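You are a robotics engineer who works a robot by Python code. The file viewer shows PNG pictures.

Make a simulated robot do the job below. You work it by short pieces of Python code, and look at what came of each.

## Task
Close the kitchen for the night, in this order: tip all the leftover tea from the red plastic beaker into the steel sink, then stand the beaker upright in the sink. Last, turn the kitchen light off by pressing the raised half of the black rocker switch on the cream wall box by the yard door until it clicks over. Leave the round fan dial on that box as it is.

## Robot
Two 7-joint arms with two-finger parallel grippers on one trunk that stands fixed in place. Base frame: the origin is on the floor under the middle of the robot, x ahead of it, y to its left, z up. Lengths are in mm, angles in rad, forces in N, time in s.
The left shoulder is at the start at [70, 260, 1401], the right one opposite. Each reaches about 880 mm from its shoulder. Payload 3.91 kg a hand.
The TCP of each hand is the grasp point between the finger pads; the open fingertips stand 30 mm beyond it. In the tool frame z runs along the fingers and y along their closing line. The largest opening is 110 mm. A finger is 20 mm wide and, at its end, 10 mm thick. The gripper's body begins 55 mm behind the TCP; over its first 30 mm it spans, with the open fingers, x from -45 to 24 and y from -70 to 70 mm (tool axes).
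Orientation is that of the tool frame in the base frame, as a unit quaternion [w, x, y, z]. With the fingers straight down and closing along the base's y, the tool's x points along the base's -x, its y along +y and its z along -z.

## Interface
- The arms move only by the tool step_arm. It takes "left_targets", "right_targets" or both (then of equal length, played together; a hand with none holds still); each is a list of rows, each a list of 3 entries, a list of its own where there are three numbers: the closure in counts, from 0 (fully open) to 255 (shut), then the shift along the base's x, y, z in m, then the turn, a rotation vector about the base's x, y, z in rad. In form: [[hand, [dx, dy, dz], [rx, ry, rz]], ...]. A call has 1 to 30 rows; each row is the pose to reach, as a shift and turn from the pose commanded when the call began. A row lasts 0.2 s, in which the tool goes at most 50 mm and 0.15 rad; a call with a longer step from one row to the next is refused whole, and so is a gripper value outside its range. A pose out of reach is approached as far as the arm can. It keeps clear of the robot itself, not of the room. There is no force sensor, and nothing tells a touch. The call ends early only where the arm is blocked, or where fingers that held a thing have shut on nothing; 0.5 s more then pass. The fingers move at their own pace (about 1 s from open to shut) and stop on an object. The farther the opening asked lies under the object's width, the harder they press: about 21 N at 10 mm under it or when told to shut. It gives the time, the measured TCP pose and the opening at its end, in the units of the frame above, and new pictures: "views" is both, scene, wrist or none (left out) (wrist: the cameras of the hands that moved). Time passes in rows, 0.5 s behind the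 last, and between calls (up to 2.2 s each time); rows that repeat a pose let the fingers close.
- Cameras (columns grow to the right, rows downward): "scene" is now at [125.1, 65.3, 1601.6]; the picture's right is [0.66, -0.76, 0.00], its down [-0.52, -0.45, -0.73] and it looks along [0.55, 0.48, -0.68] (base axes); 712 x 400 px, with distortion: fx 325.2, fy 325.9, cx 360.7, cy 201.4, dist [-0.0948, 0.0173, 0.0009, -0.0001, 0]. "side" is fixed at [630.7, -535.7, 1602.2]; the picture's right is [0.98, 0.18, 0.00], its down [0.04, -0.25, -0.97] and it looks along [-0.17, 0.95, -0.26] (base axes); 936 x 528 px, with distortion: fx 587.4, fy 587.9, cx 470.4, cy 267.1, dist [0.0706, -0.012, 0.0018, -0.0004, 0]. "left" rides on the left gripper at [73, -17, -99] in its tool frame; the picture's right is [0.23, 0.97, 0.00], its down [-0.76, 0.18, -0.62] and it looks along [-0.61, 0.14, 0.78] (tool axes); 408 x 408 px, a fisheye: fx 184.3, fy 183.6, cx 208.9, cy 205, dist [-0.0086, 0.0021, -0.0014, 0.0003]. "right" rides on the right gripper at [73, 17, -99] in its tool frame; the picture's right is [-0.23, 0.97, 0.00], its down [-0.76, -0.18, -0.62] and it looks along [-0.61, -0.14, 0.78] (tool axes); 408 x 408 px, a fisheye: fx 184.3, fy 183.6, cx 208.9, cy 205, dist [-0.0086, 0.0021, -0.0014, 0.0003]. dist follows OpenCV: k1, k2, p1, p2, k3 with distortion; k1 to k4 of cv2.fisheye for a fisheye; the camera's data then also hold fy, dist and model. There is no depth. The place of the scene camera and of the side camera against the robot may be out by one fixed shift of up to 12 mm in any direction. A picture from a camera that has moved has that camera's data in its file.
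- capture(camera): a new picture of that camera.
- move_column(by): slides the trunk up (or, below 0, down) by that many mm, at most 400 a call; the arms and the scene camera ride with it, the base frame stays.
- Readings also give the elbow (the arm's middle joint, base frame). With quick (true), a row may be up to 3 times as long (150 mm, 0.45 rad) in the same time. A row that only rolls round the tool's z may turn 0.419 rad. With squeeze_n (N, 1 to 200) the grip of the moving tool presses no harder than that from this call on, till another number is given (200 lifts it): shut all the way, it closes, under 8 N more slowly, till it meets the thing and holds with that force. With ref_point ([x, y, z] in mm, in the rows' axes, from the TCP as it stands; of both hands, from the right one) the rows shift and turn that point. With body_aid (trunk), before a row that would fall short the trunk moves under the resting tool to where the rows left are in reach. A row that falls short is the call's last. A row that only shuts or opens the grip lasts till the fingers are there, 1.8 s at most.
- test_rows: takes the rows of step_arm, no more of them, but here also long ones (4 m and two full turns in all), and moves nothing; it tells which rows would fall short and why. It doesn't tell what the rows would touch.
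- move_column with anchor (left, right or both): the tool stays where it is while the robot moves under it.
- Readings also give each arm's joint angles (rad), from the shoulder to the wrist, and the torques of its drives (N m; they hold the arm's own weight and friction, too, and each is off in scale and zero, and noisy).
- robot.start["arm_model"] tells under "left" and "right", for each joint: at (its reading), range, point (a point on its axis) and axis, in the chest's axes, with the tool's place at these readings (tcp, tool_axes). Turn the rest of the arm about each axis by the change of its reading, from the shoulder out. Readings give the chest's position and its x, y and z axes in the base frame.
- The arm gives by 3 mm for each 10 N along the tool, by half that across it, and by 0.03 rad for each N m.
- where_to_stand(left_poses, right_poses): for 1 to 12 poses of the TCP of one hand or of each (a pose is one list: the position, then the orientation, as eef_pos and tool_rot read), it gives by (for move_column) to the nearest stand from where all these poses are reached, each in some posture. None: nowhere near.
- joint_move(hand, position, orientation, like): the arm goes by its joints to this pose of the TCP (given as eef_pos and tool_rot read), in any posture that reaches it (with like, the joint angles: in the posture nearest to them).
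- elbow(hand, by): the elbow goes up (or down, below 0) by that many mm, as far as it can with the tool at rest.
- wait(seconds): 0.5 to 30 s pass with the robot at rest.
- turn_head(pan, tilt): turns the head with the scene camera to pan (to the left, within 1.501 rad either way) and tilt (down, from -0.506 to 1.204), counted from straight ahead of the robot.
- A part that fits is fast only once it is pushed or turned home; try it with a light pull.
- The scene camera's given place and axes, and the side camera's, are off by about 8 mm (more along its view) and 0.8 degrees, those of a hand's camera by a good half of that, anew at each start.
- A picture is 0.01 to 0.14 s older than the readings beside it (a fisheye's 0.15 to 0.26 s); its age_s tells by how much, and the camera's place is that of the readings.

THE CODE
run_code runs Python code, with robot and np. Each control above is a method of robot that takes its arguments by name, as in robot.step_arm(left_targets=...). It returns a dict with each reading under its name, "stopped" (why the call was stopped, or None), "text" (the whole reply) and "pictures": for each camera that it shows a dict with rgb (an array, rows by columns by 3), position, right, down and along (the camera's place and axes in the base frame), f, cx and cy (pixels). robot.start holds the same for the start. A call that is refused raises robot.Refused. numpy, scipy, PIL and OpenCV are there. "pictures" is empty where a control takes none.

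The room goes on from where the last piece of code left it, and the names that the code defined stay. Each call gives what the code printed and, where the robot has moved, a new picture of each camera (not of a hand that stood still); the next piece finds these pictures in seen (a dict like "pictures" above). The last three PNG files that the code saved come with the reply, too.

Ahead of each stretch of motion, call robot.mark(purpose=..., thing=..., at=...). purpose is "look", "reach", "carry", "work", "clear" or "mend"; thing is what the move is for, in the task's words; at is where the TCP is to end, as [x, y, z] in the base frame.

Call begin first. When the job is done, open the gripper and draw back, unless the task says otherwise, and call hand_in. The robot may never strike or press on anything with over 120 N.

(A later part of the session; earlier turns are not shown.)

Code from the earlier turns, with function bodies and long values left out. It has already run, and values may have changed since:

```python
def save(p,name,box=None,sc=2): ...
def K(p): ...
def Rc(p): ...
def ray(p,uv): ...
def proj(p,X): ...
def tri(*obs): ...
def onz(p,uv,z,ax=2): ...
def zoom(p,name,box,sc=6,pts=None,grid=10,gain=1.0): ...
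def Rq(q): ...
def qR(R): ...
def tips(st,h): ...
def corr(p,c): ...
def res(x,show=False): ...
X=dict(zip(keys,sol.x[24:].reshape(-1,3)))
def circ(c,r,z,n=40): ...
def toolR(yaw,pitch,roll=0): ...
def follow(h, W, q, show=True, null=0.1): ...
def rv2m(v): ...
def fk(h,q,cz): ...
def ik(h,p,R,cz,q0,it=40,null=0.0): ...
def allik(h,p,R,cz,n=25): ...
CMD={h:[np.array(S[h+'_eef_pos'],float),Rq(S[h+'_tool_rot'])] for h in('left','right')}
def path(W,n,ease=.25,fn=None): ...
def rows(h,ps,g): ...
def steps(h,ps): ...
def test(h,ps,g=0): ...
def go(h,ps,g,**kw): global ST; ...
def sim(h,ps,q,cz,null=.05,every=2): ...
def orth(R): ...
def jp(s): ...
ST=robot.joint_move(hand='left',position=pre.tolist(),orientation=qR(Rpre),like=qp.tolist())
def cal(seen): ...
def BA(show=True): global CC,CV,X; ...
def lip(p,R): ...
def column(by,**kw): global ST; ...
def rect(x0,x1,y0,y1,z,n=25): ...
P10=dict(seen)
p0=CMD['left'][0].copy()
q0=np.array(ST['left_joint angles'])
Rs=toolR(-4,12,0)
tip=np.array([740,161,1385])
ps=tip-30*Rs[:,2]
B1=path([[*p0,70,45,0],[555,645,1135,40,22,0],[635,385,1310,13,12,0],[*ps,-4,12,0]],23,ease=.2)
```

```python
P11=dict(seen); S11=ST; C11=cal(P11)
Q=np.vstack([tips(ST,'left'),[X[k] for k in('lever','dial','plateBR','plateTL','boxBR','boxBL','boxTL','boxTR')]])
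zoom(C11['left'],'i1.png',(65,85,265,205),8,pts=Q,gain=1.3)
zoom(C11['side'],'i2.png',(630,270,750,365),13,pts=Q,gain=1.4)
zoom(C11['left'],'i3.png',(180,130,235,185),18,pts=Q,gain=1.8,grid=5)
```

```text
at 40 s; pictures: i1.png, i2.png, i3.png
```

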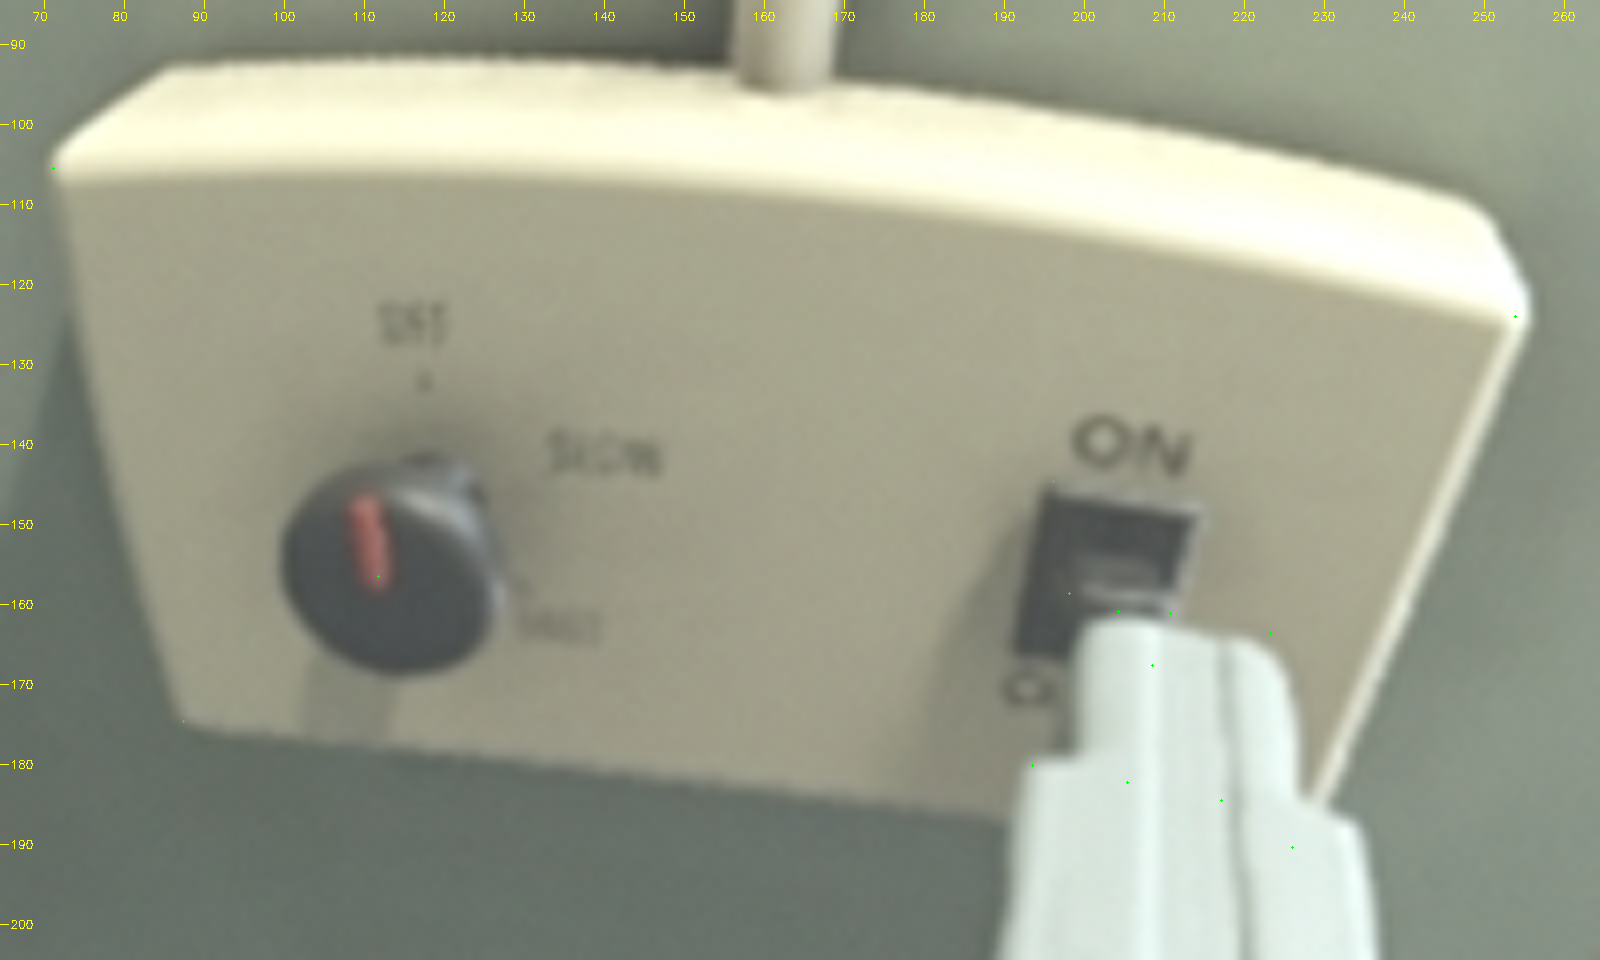

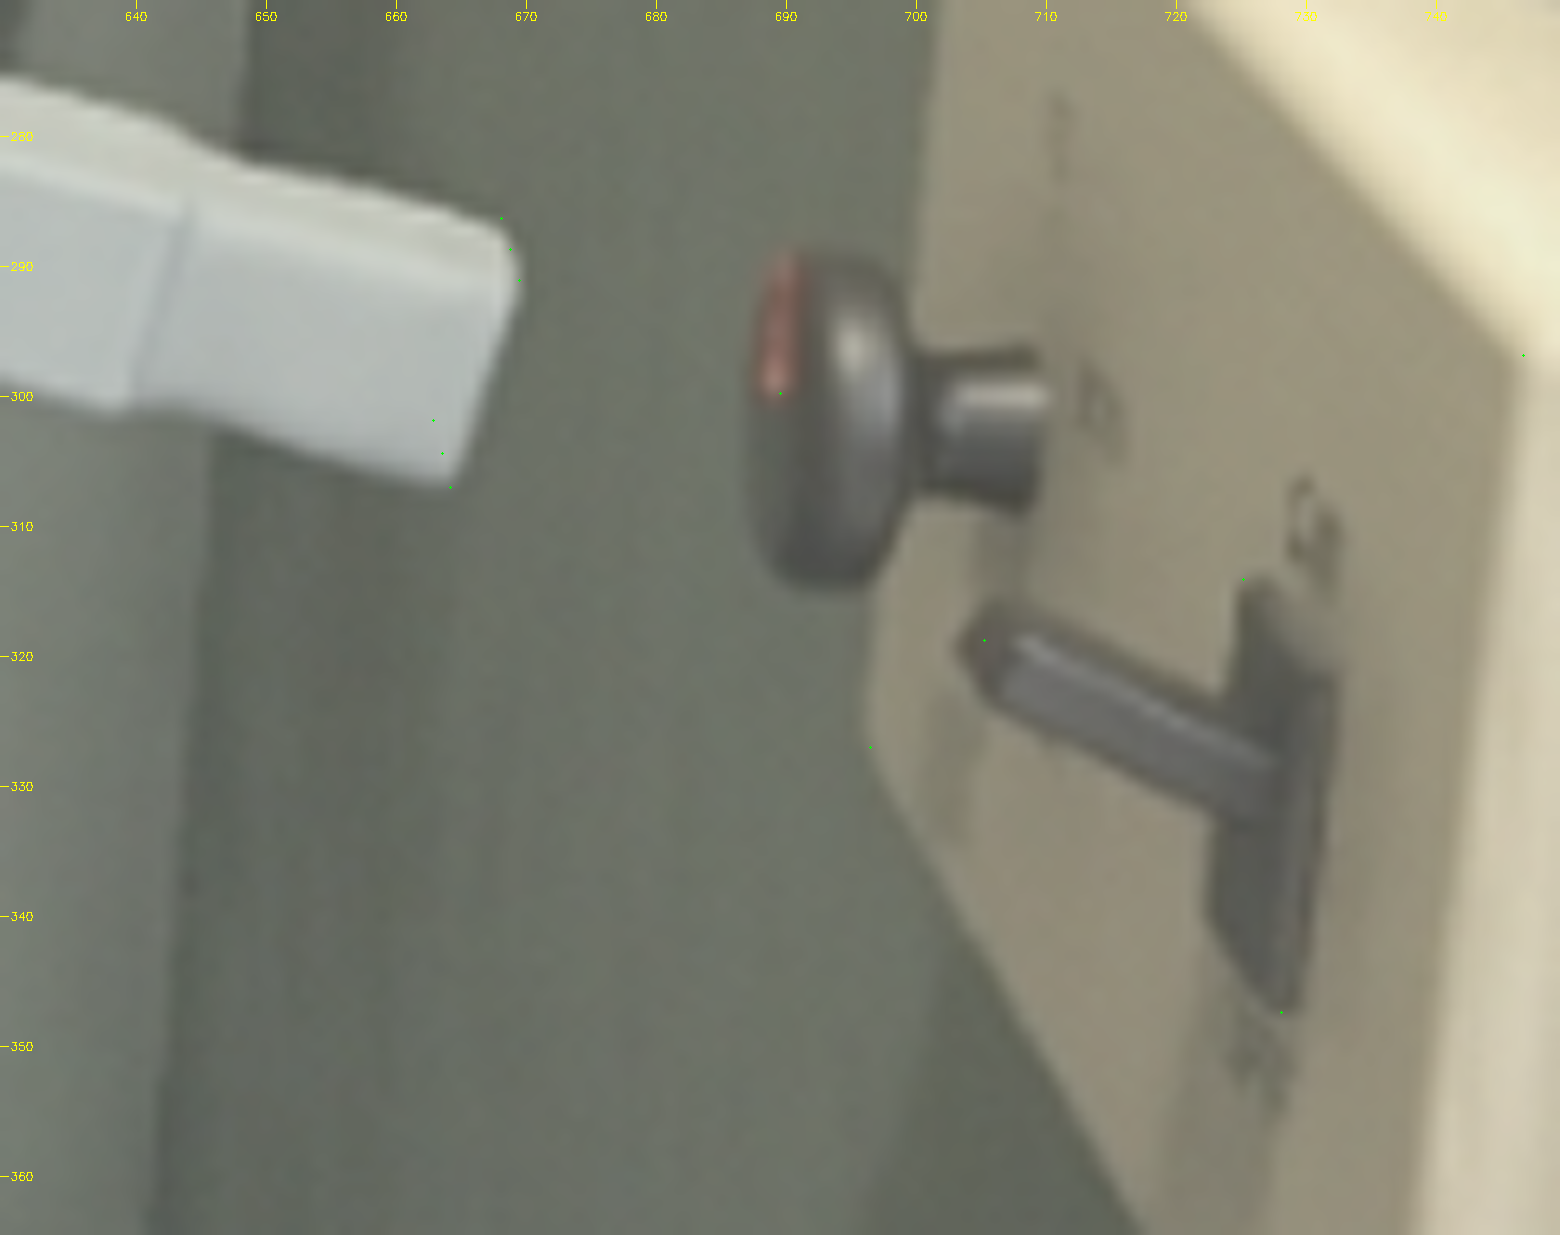

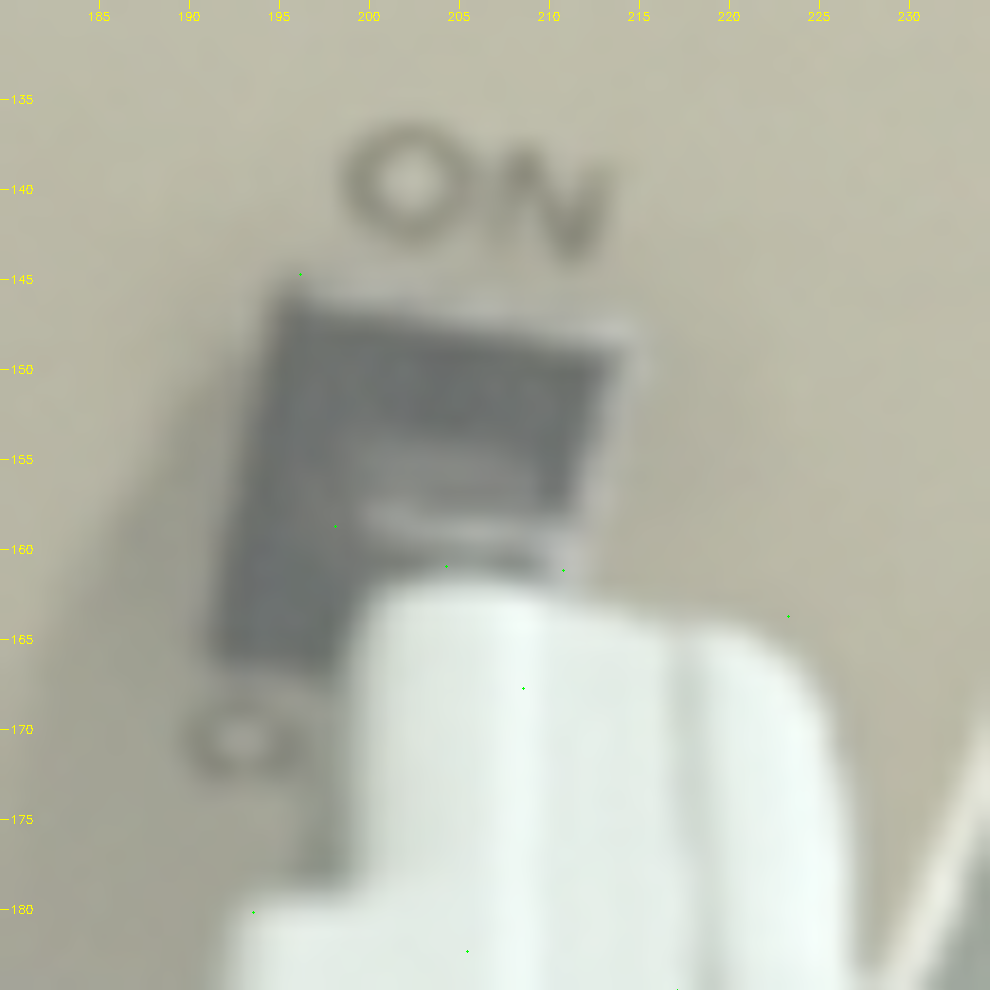

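```python
print([onz(C11['side'],uv,153.5,1) for uv in[(708,318.5),(706,324),(727,327.5),(725.5,333)]])
eo=Rs@np.array([-10,0,30.])
E=[(747,160.3,1375),(764,159.3,1374.5),(781,158.4,1374),(792,158,1372),(796,158,1367.5),(796,158,1362.5),(796,158,1358),(796,158,1354),(796,158,1350.5),(796,158,1348),(796,158,1346)]
B2=[(np.array(e)-eo,Rs) for e in E]
r=robot.test_rows(left_targets=rows('left',B2,255)); print(steps('left',B2),r['text'])
if 'every row is in reach' in r['text']:
    robot.mark(purpose='work',thing='black rocker switch on the cream wall box',at=B2[-1][0].round(1).tolist())
    go('left',B2,255,views='both')
    s=robot.capture(camera='side')['pictures']['side']; zoom(s,'j1.png',(650,280,750,370),12,gain=1.8)
```

```text
[array([ 785.8,  153.5, 1363.7]), array([ 784.3,  153.5, 1356.9]), array([ 807. ,  153.5, 1354.4]), array([ 806.1,  153.5, 1347.6])]
(np.float64(17.0), 0.0) every row is in reach
time_s: 42.4
left_eef_pos: [768.7, 159.6, 1362.8]
left_tool_rot: [0.021, 0.776, -0.025, 0.63]
left_gripper_width: 0.0
left_joint angles: [1.246, 0.457, -0.965, 1.611, -0.403, -1.072, -1.759]
left_joint torques: [30.74, 0.15, 7.84, 2.19, 0.92, 0.12, 0.02]
left_elbow: [406.0, 403.6, 1303.6]
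right_eef_pos: [310.4, 58.3, 1545.9]
right_tool_rot: [0.0, 0.0, 1.0, -0.001]
right_gripper_width: 110.0
right_joint angles: [2.882, -0.112, -1.85, 1.532, -1.007, 1.311, -2.847]
right_joint torques: [8.06, 9.03, 1.79, -6.92, -0.07, 0.02, 0.06]
right_elbow: [175.3, -189.0, 1760.5]
left joints allow a turn about the tool's z of: [2.618, -3.142]
trunk travel left (down, up): [-911.0, 29.0]
chest position: [-0.3, -0.1, 1399.5]
chest axes: [[1.0, -0.0001, 0.0003], [0.0001, 1.0, 0.0], [-0.0003, 0.0, 1.0]]
head pan, tilt: [0.714, 0.752]
err [-0.1 -0.3  0.8] [-0.001 -0.002  0.005] None
at 42 s; pictures: scene, left, side, j1.png
```

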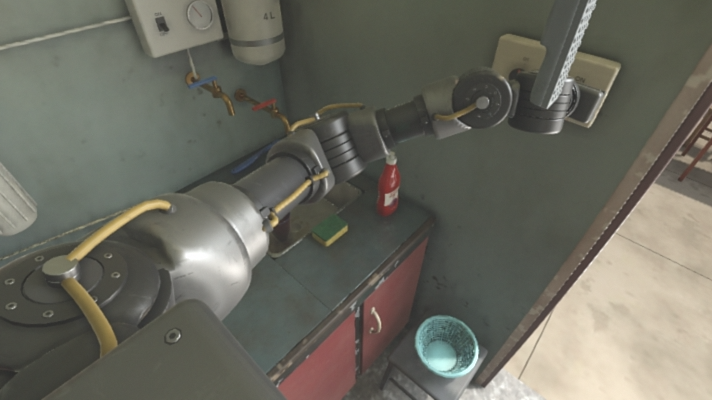

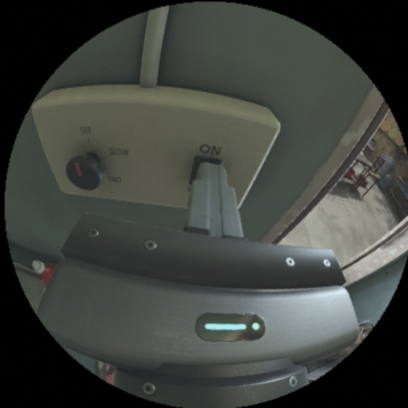

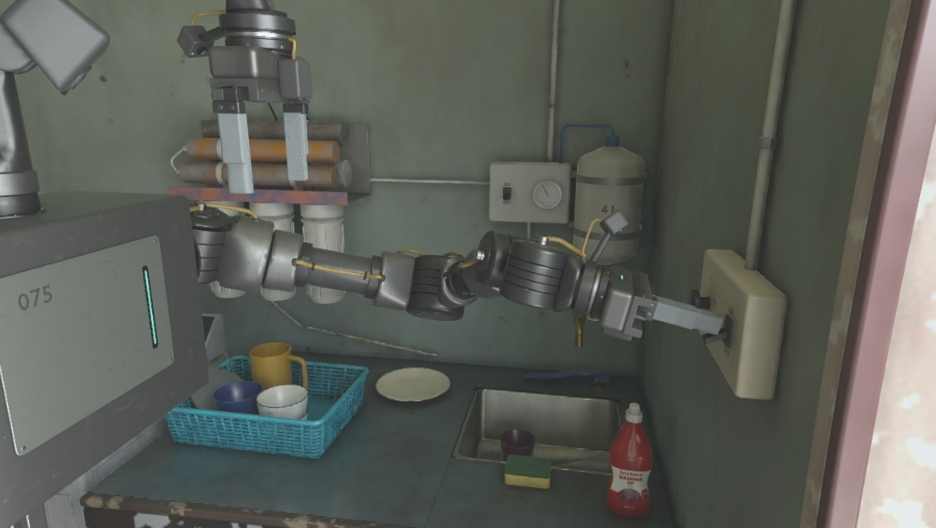

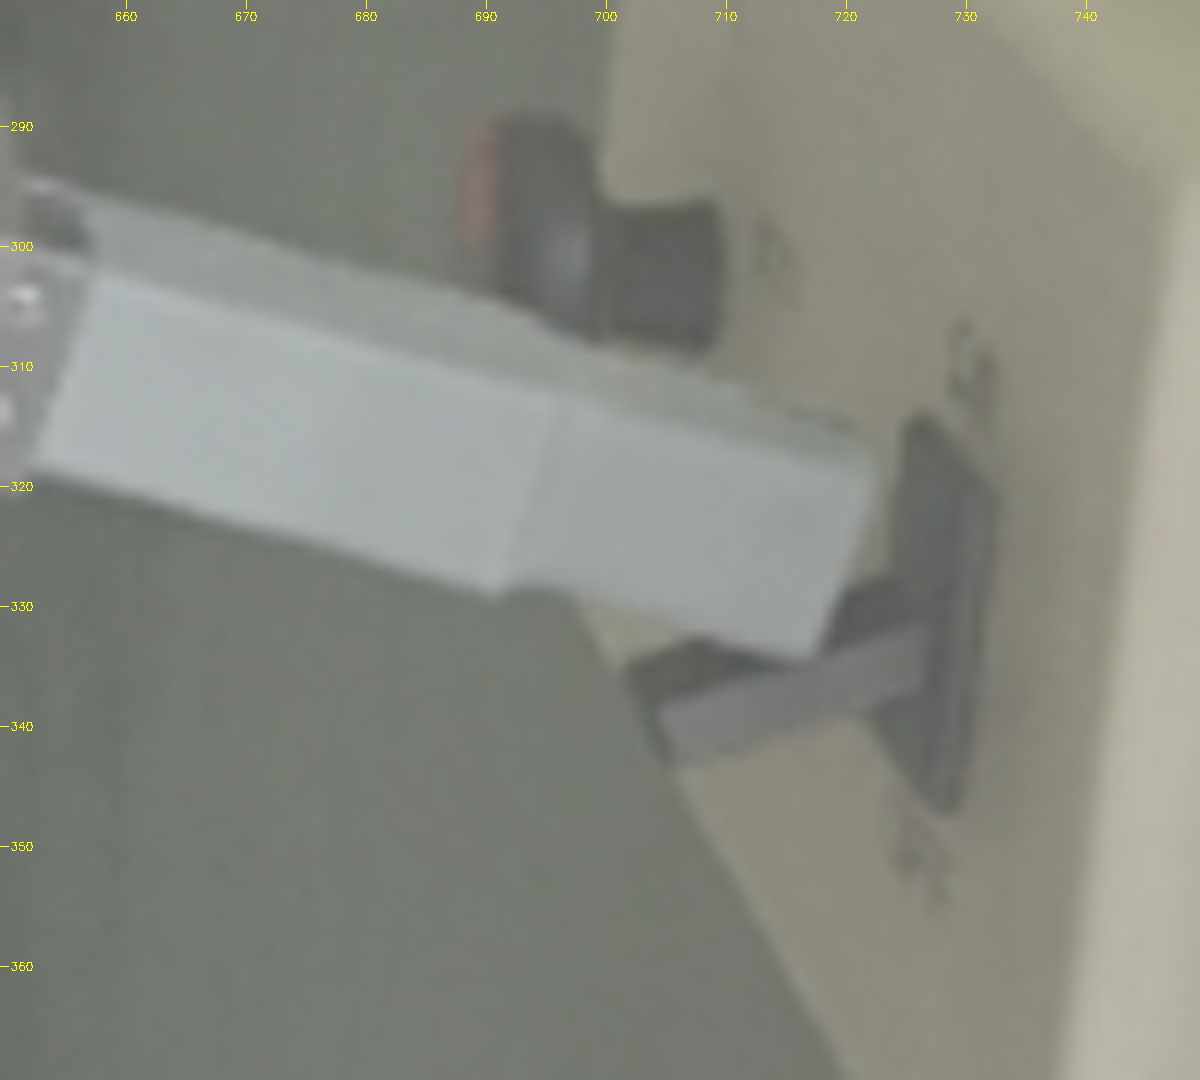

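```python
p1=CMD['left'][0].copy()
B3=path([[*p1,-4,12,0],[*(p1+[-45,4,9]),-4,12,0],[*(p1+[-130,25,12]),-4,12,0]],8,ease=.3)
r=robot.test_rows(left_targets=rows('left',B3,0)); print(steps('left',B3),r['text'],[p.round(0) for p,R in B3])
if 'every row is in reach' in r['text']:
    robot.mark(purpose='clear',thing='black rocker switch on the cream wall box',at=B3[-1][0].round(1).tolist())
    go('left',B3,[255,255,255,170,85,0,0,0])
    s=robot.capture(camera='side')['pictures']['side']; l=robot.capture(camera='left')['pictures']['left']
    zoom(s,'k1.png',(140,230,800,528),2,gain=1.6,grid=50); zoom(l,'k2.png',(100,90,280,210),7,gain=1.5); zoom(s,'k3.png',(670,275,760,365),9,gain=1.8)
```

```text
(np.float64(22.1), 0.0) every row is in reach [array([ 762.,  160., 1364.]), array([ 747.,  161., 1368.]), array([ 725.,  164., 1371.]), array([ 703.,  167., 1372.]), array([ 682.,  172., 1373.]), array([ 660.,  178., 1374.]), array([ 645.,  183., 1374.]), array([ 639.,  185., 1374.])]
time_s: 44.7
left_eef_pos: [639.0, 186.2, 1374.2]
left_tool_rot: [0.023, 0.777, -0.025, 0.629]
left_gripper_width: 109.6
left_joint angles: [0.829, -0.178, 0.237, 2.103, -1.407, -1.536, -2.039]
left_joint torques: [28.1, -1.28, -1.61, 3.45, 0.79, 0.32, 0.05]
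left_elbow: [365.4, 202.7, 1171.4]
right_eef_pos: [311.7, 59.8, 1546.0]
right_tool_rot: [-0.001, -0.001, 1.0, -0.002]
right_gripper_width: 110.0
right_joint angles: [2.88, -0.112, -1.847, 1.536, -1.007, 1.307, -2.845]
right_joint torques: [8.58, 8.81, 1.55, -7.29, -0.07, 0.14, 0.02]
right_elbow: [174.2, -189.7, 1760.7]
left joints allow a turn about the tool's z of: [0.873, -6.283]
trunk travel left (down, up): [-911.0, 29.0]
chest position: [0.5, 1.2, 1401.7]
chest axes: [[1.0, 0.0002, -0.0005], [-0.0002, 1.0, -0.0009], [0.0005, 0.0009, 1.0]]
head pan, tilt: [0.714, 0.752]
err [0.2 1.3 0.2] [-0.004  0.     0.002] None
at 45 s; pictures: scene, left, side, k1.png, k2.png, k3.png
```

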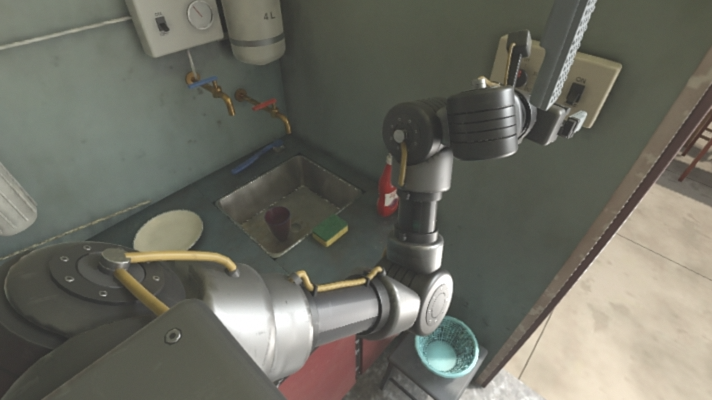

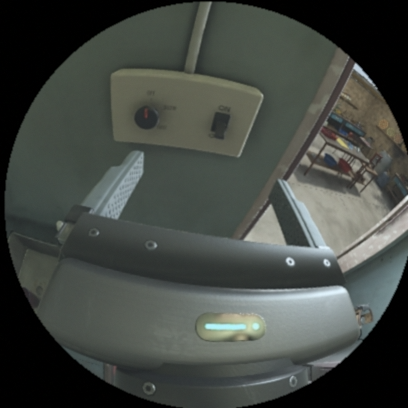

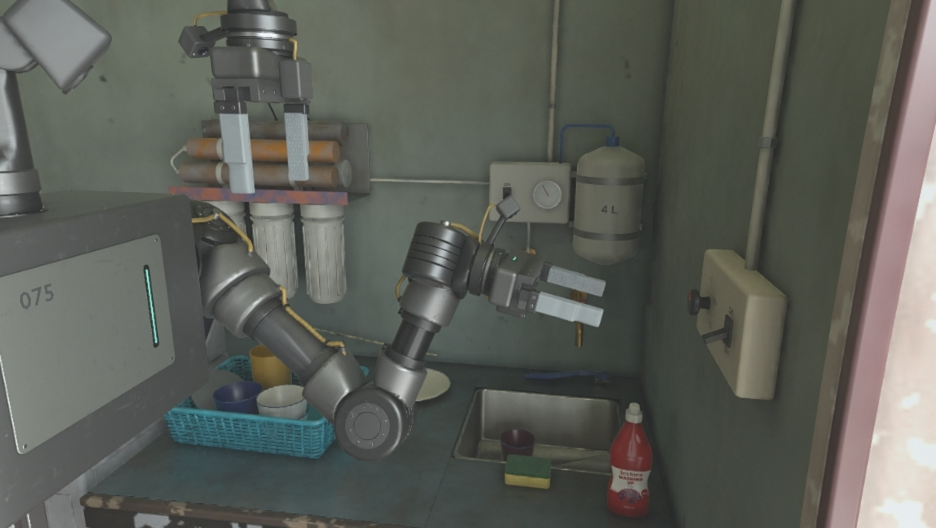

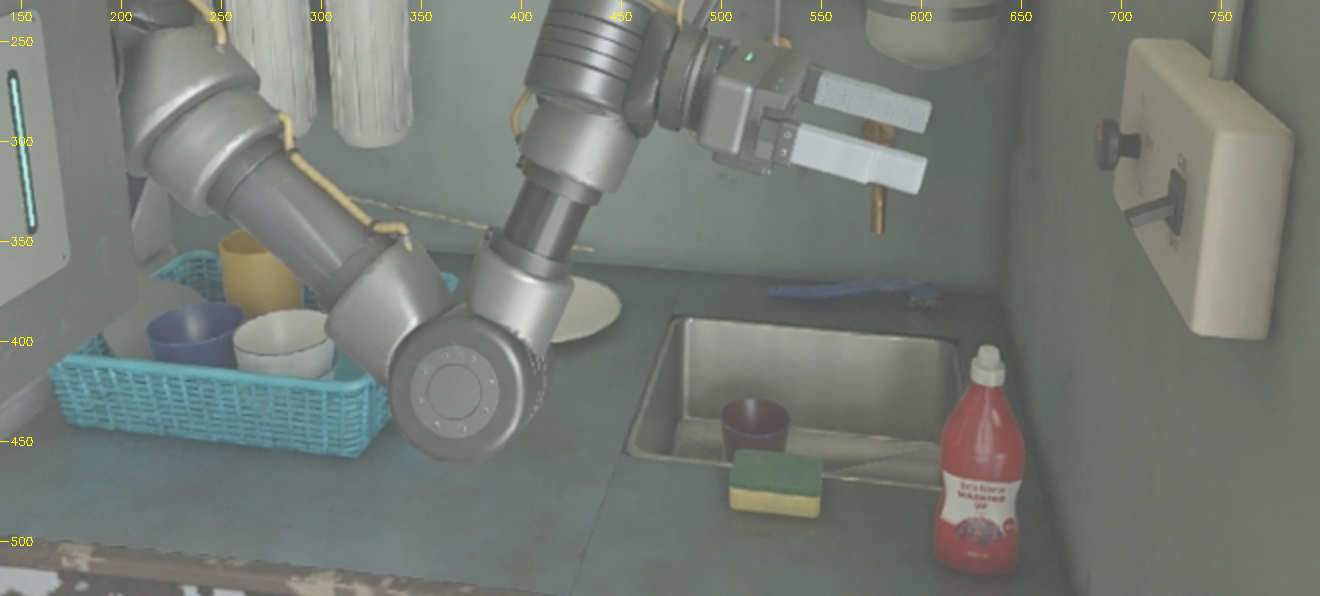

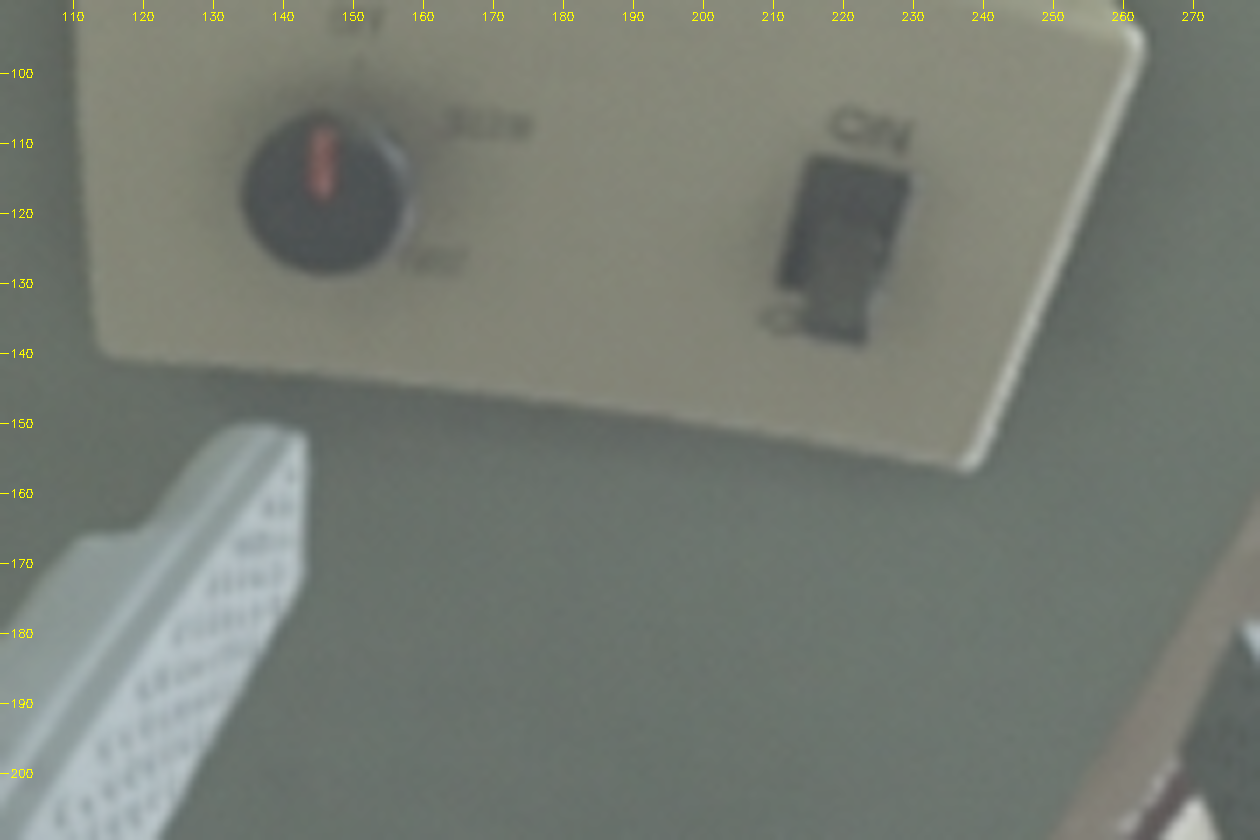

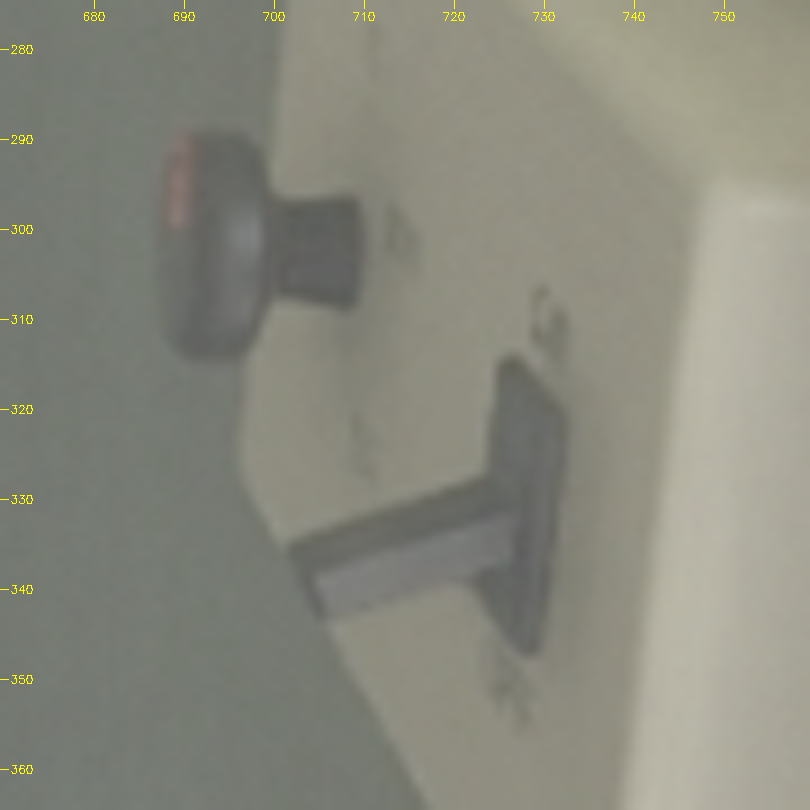

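Request:
hand_in()

```text
Handed in.
```

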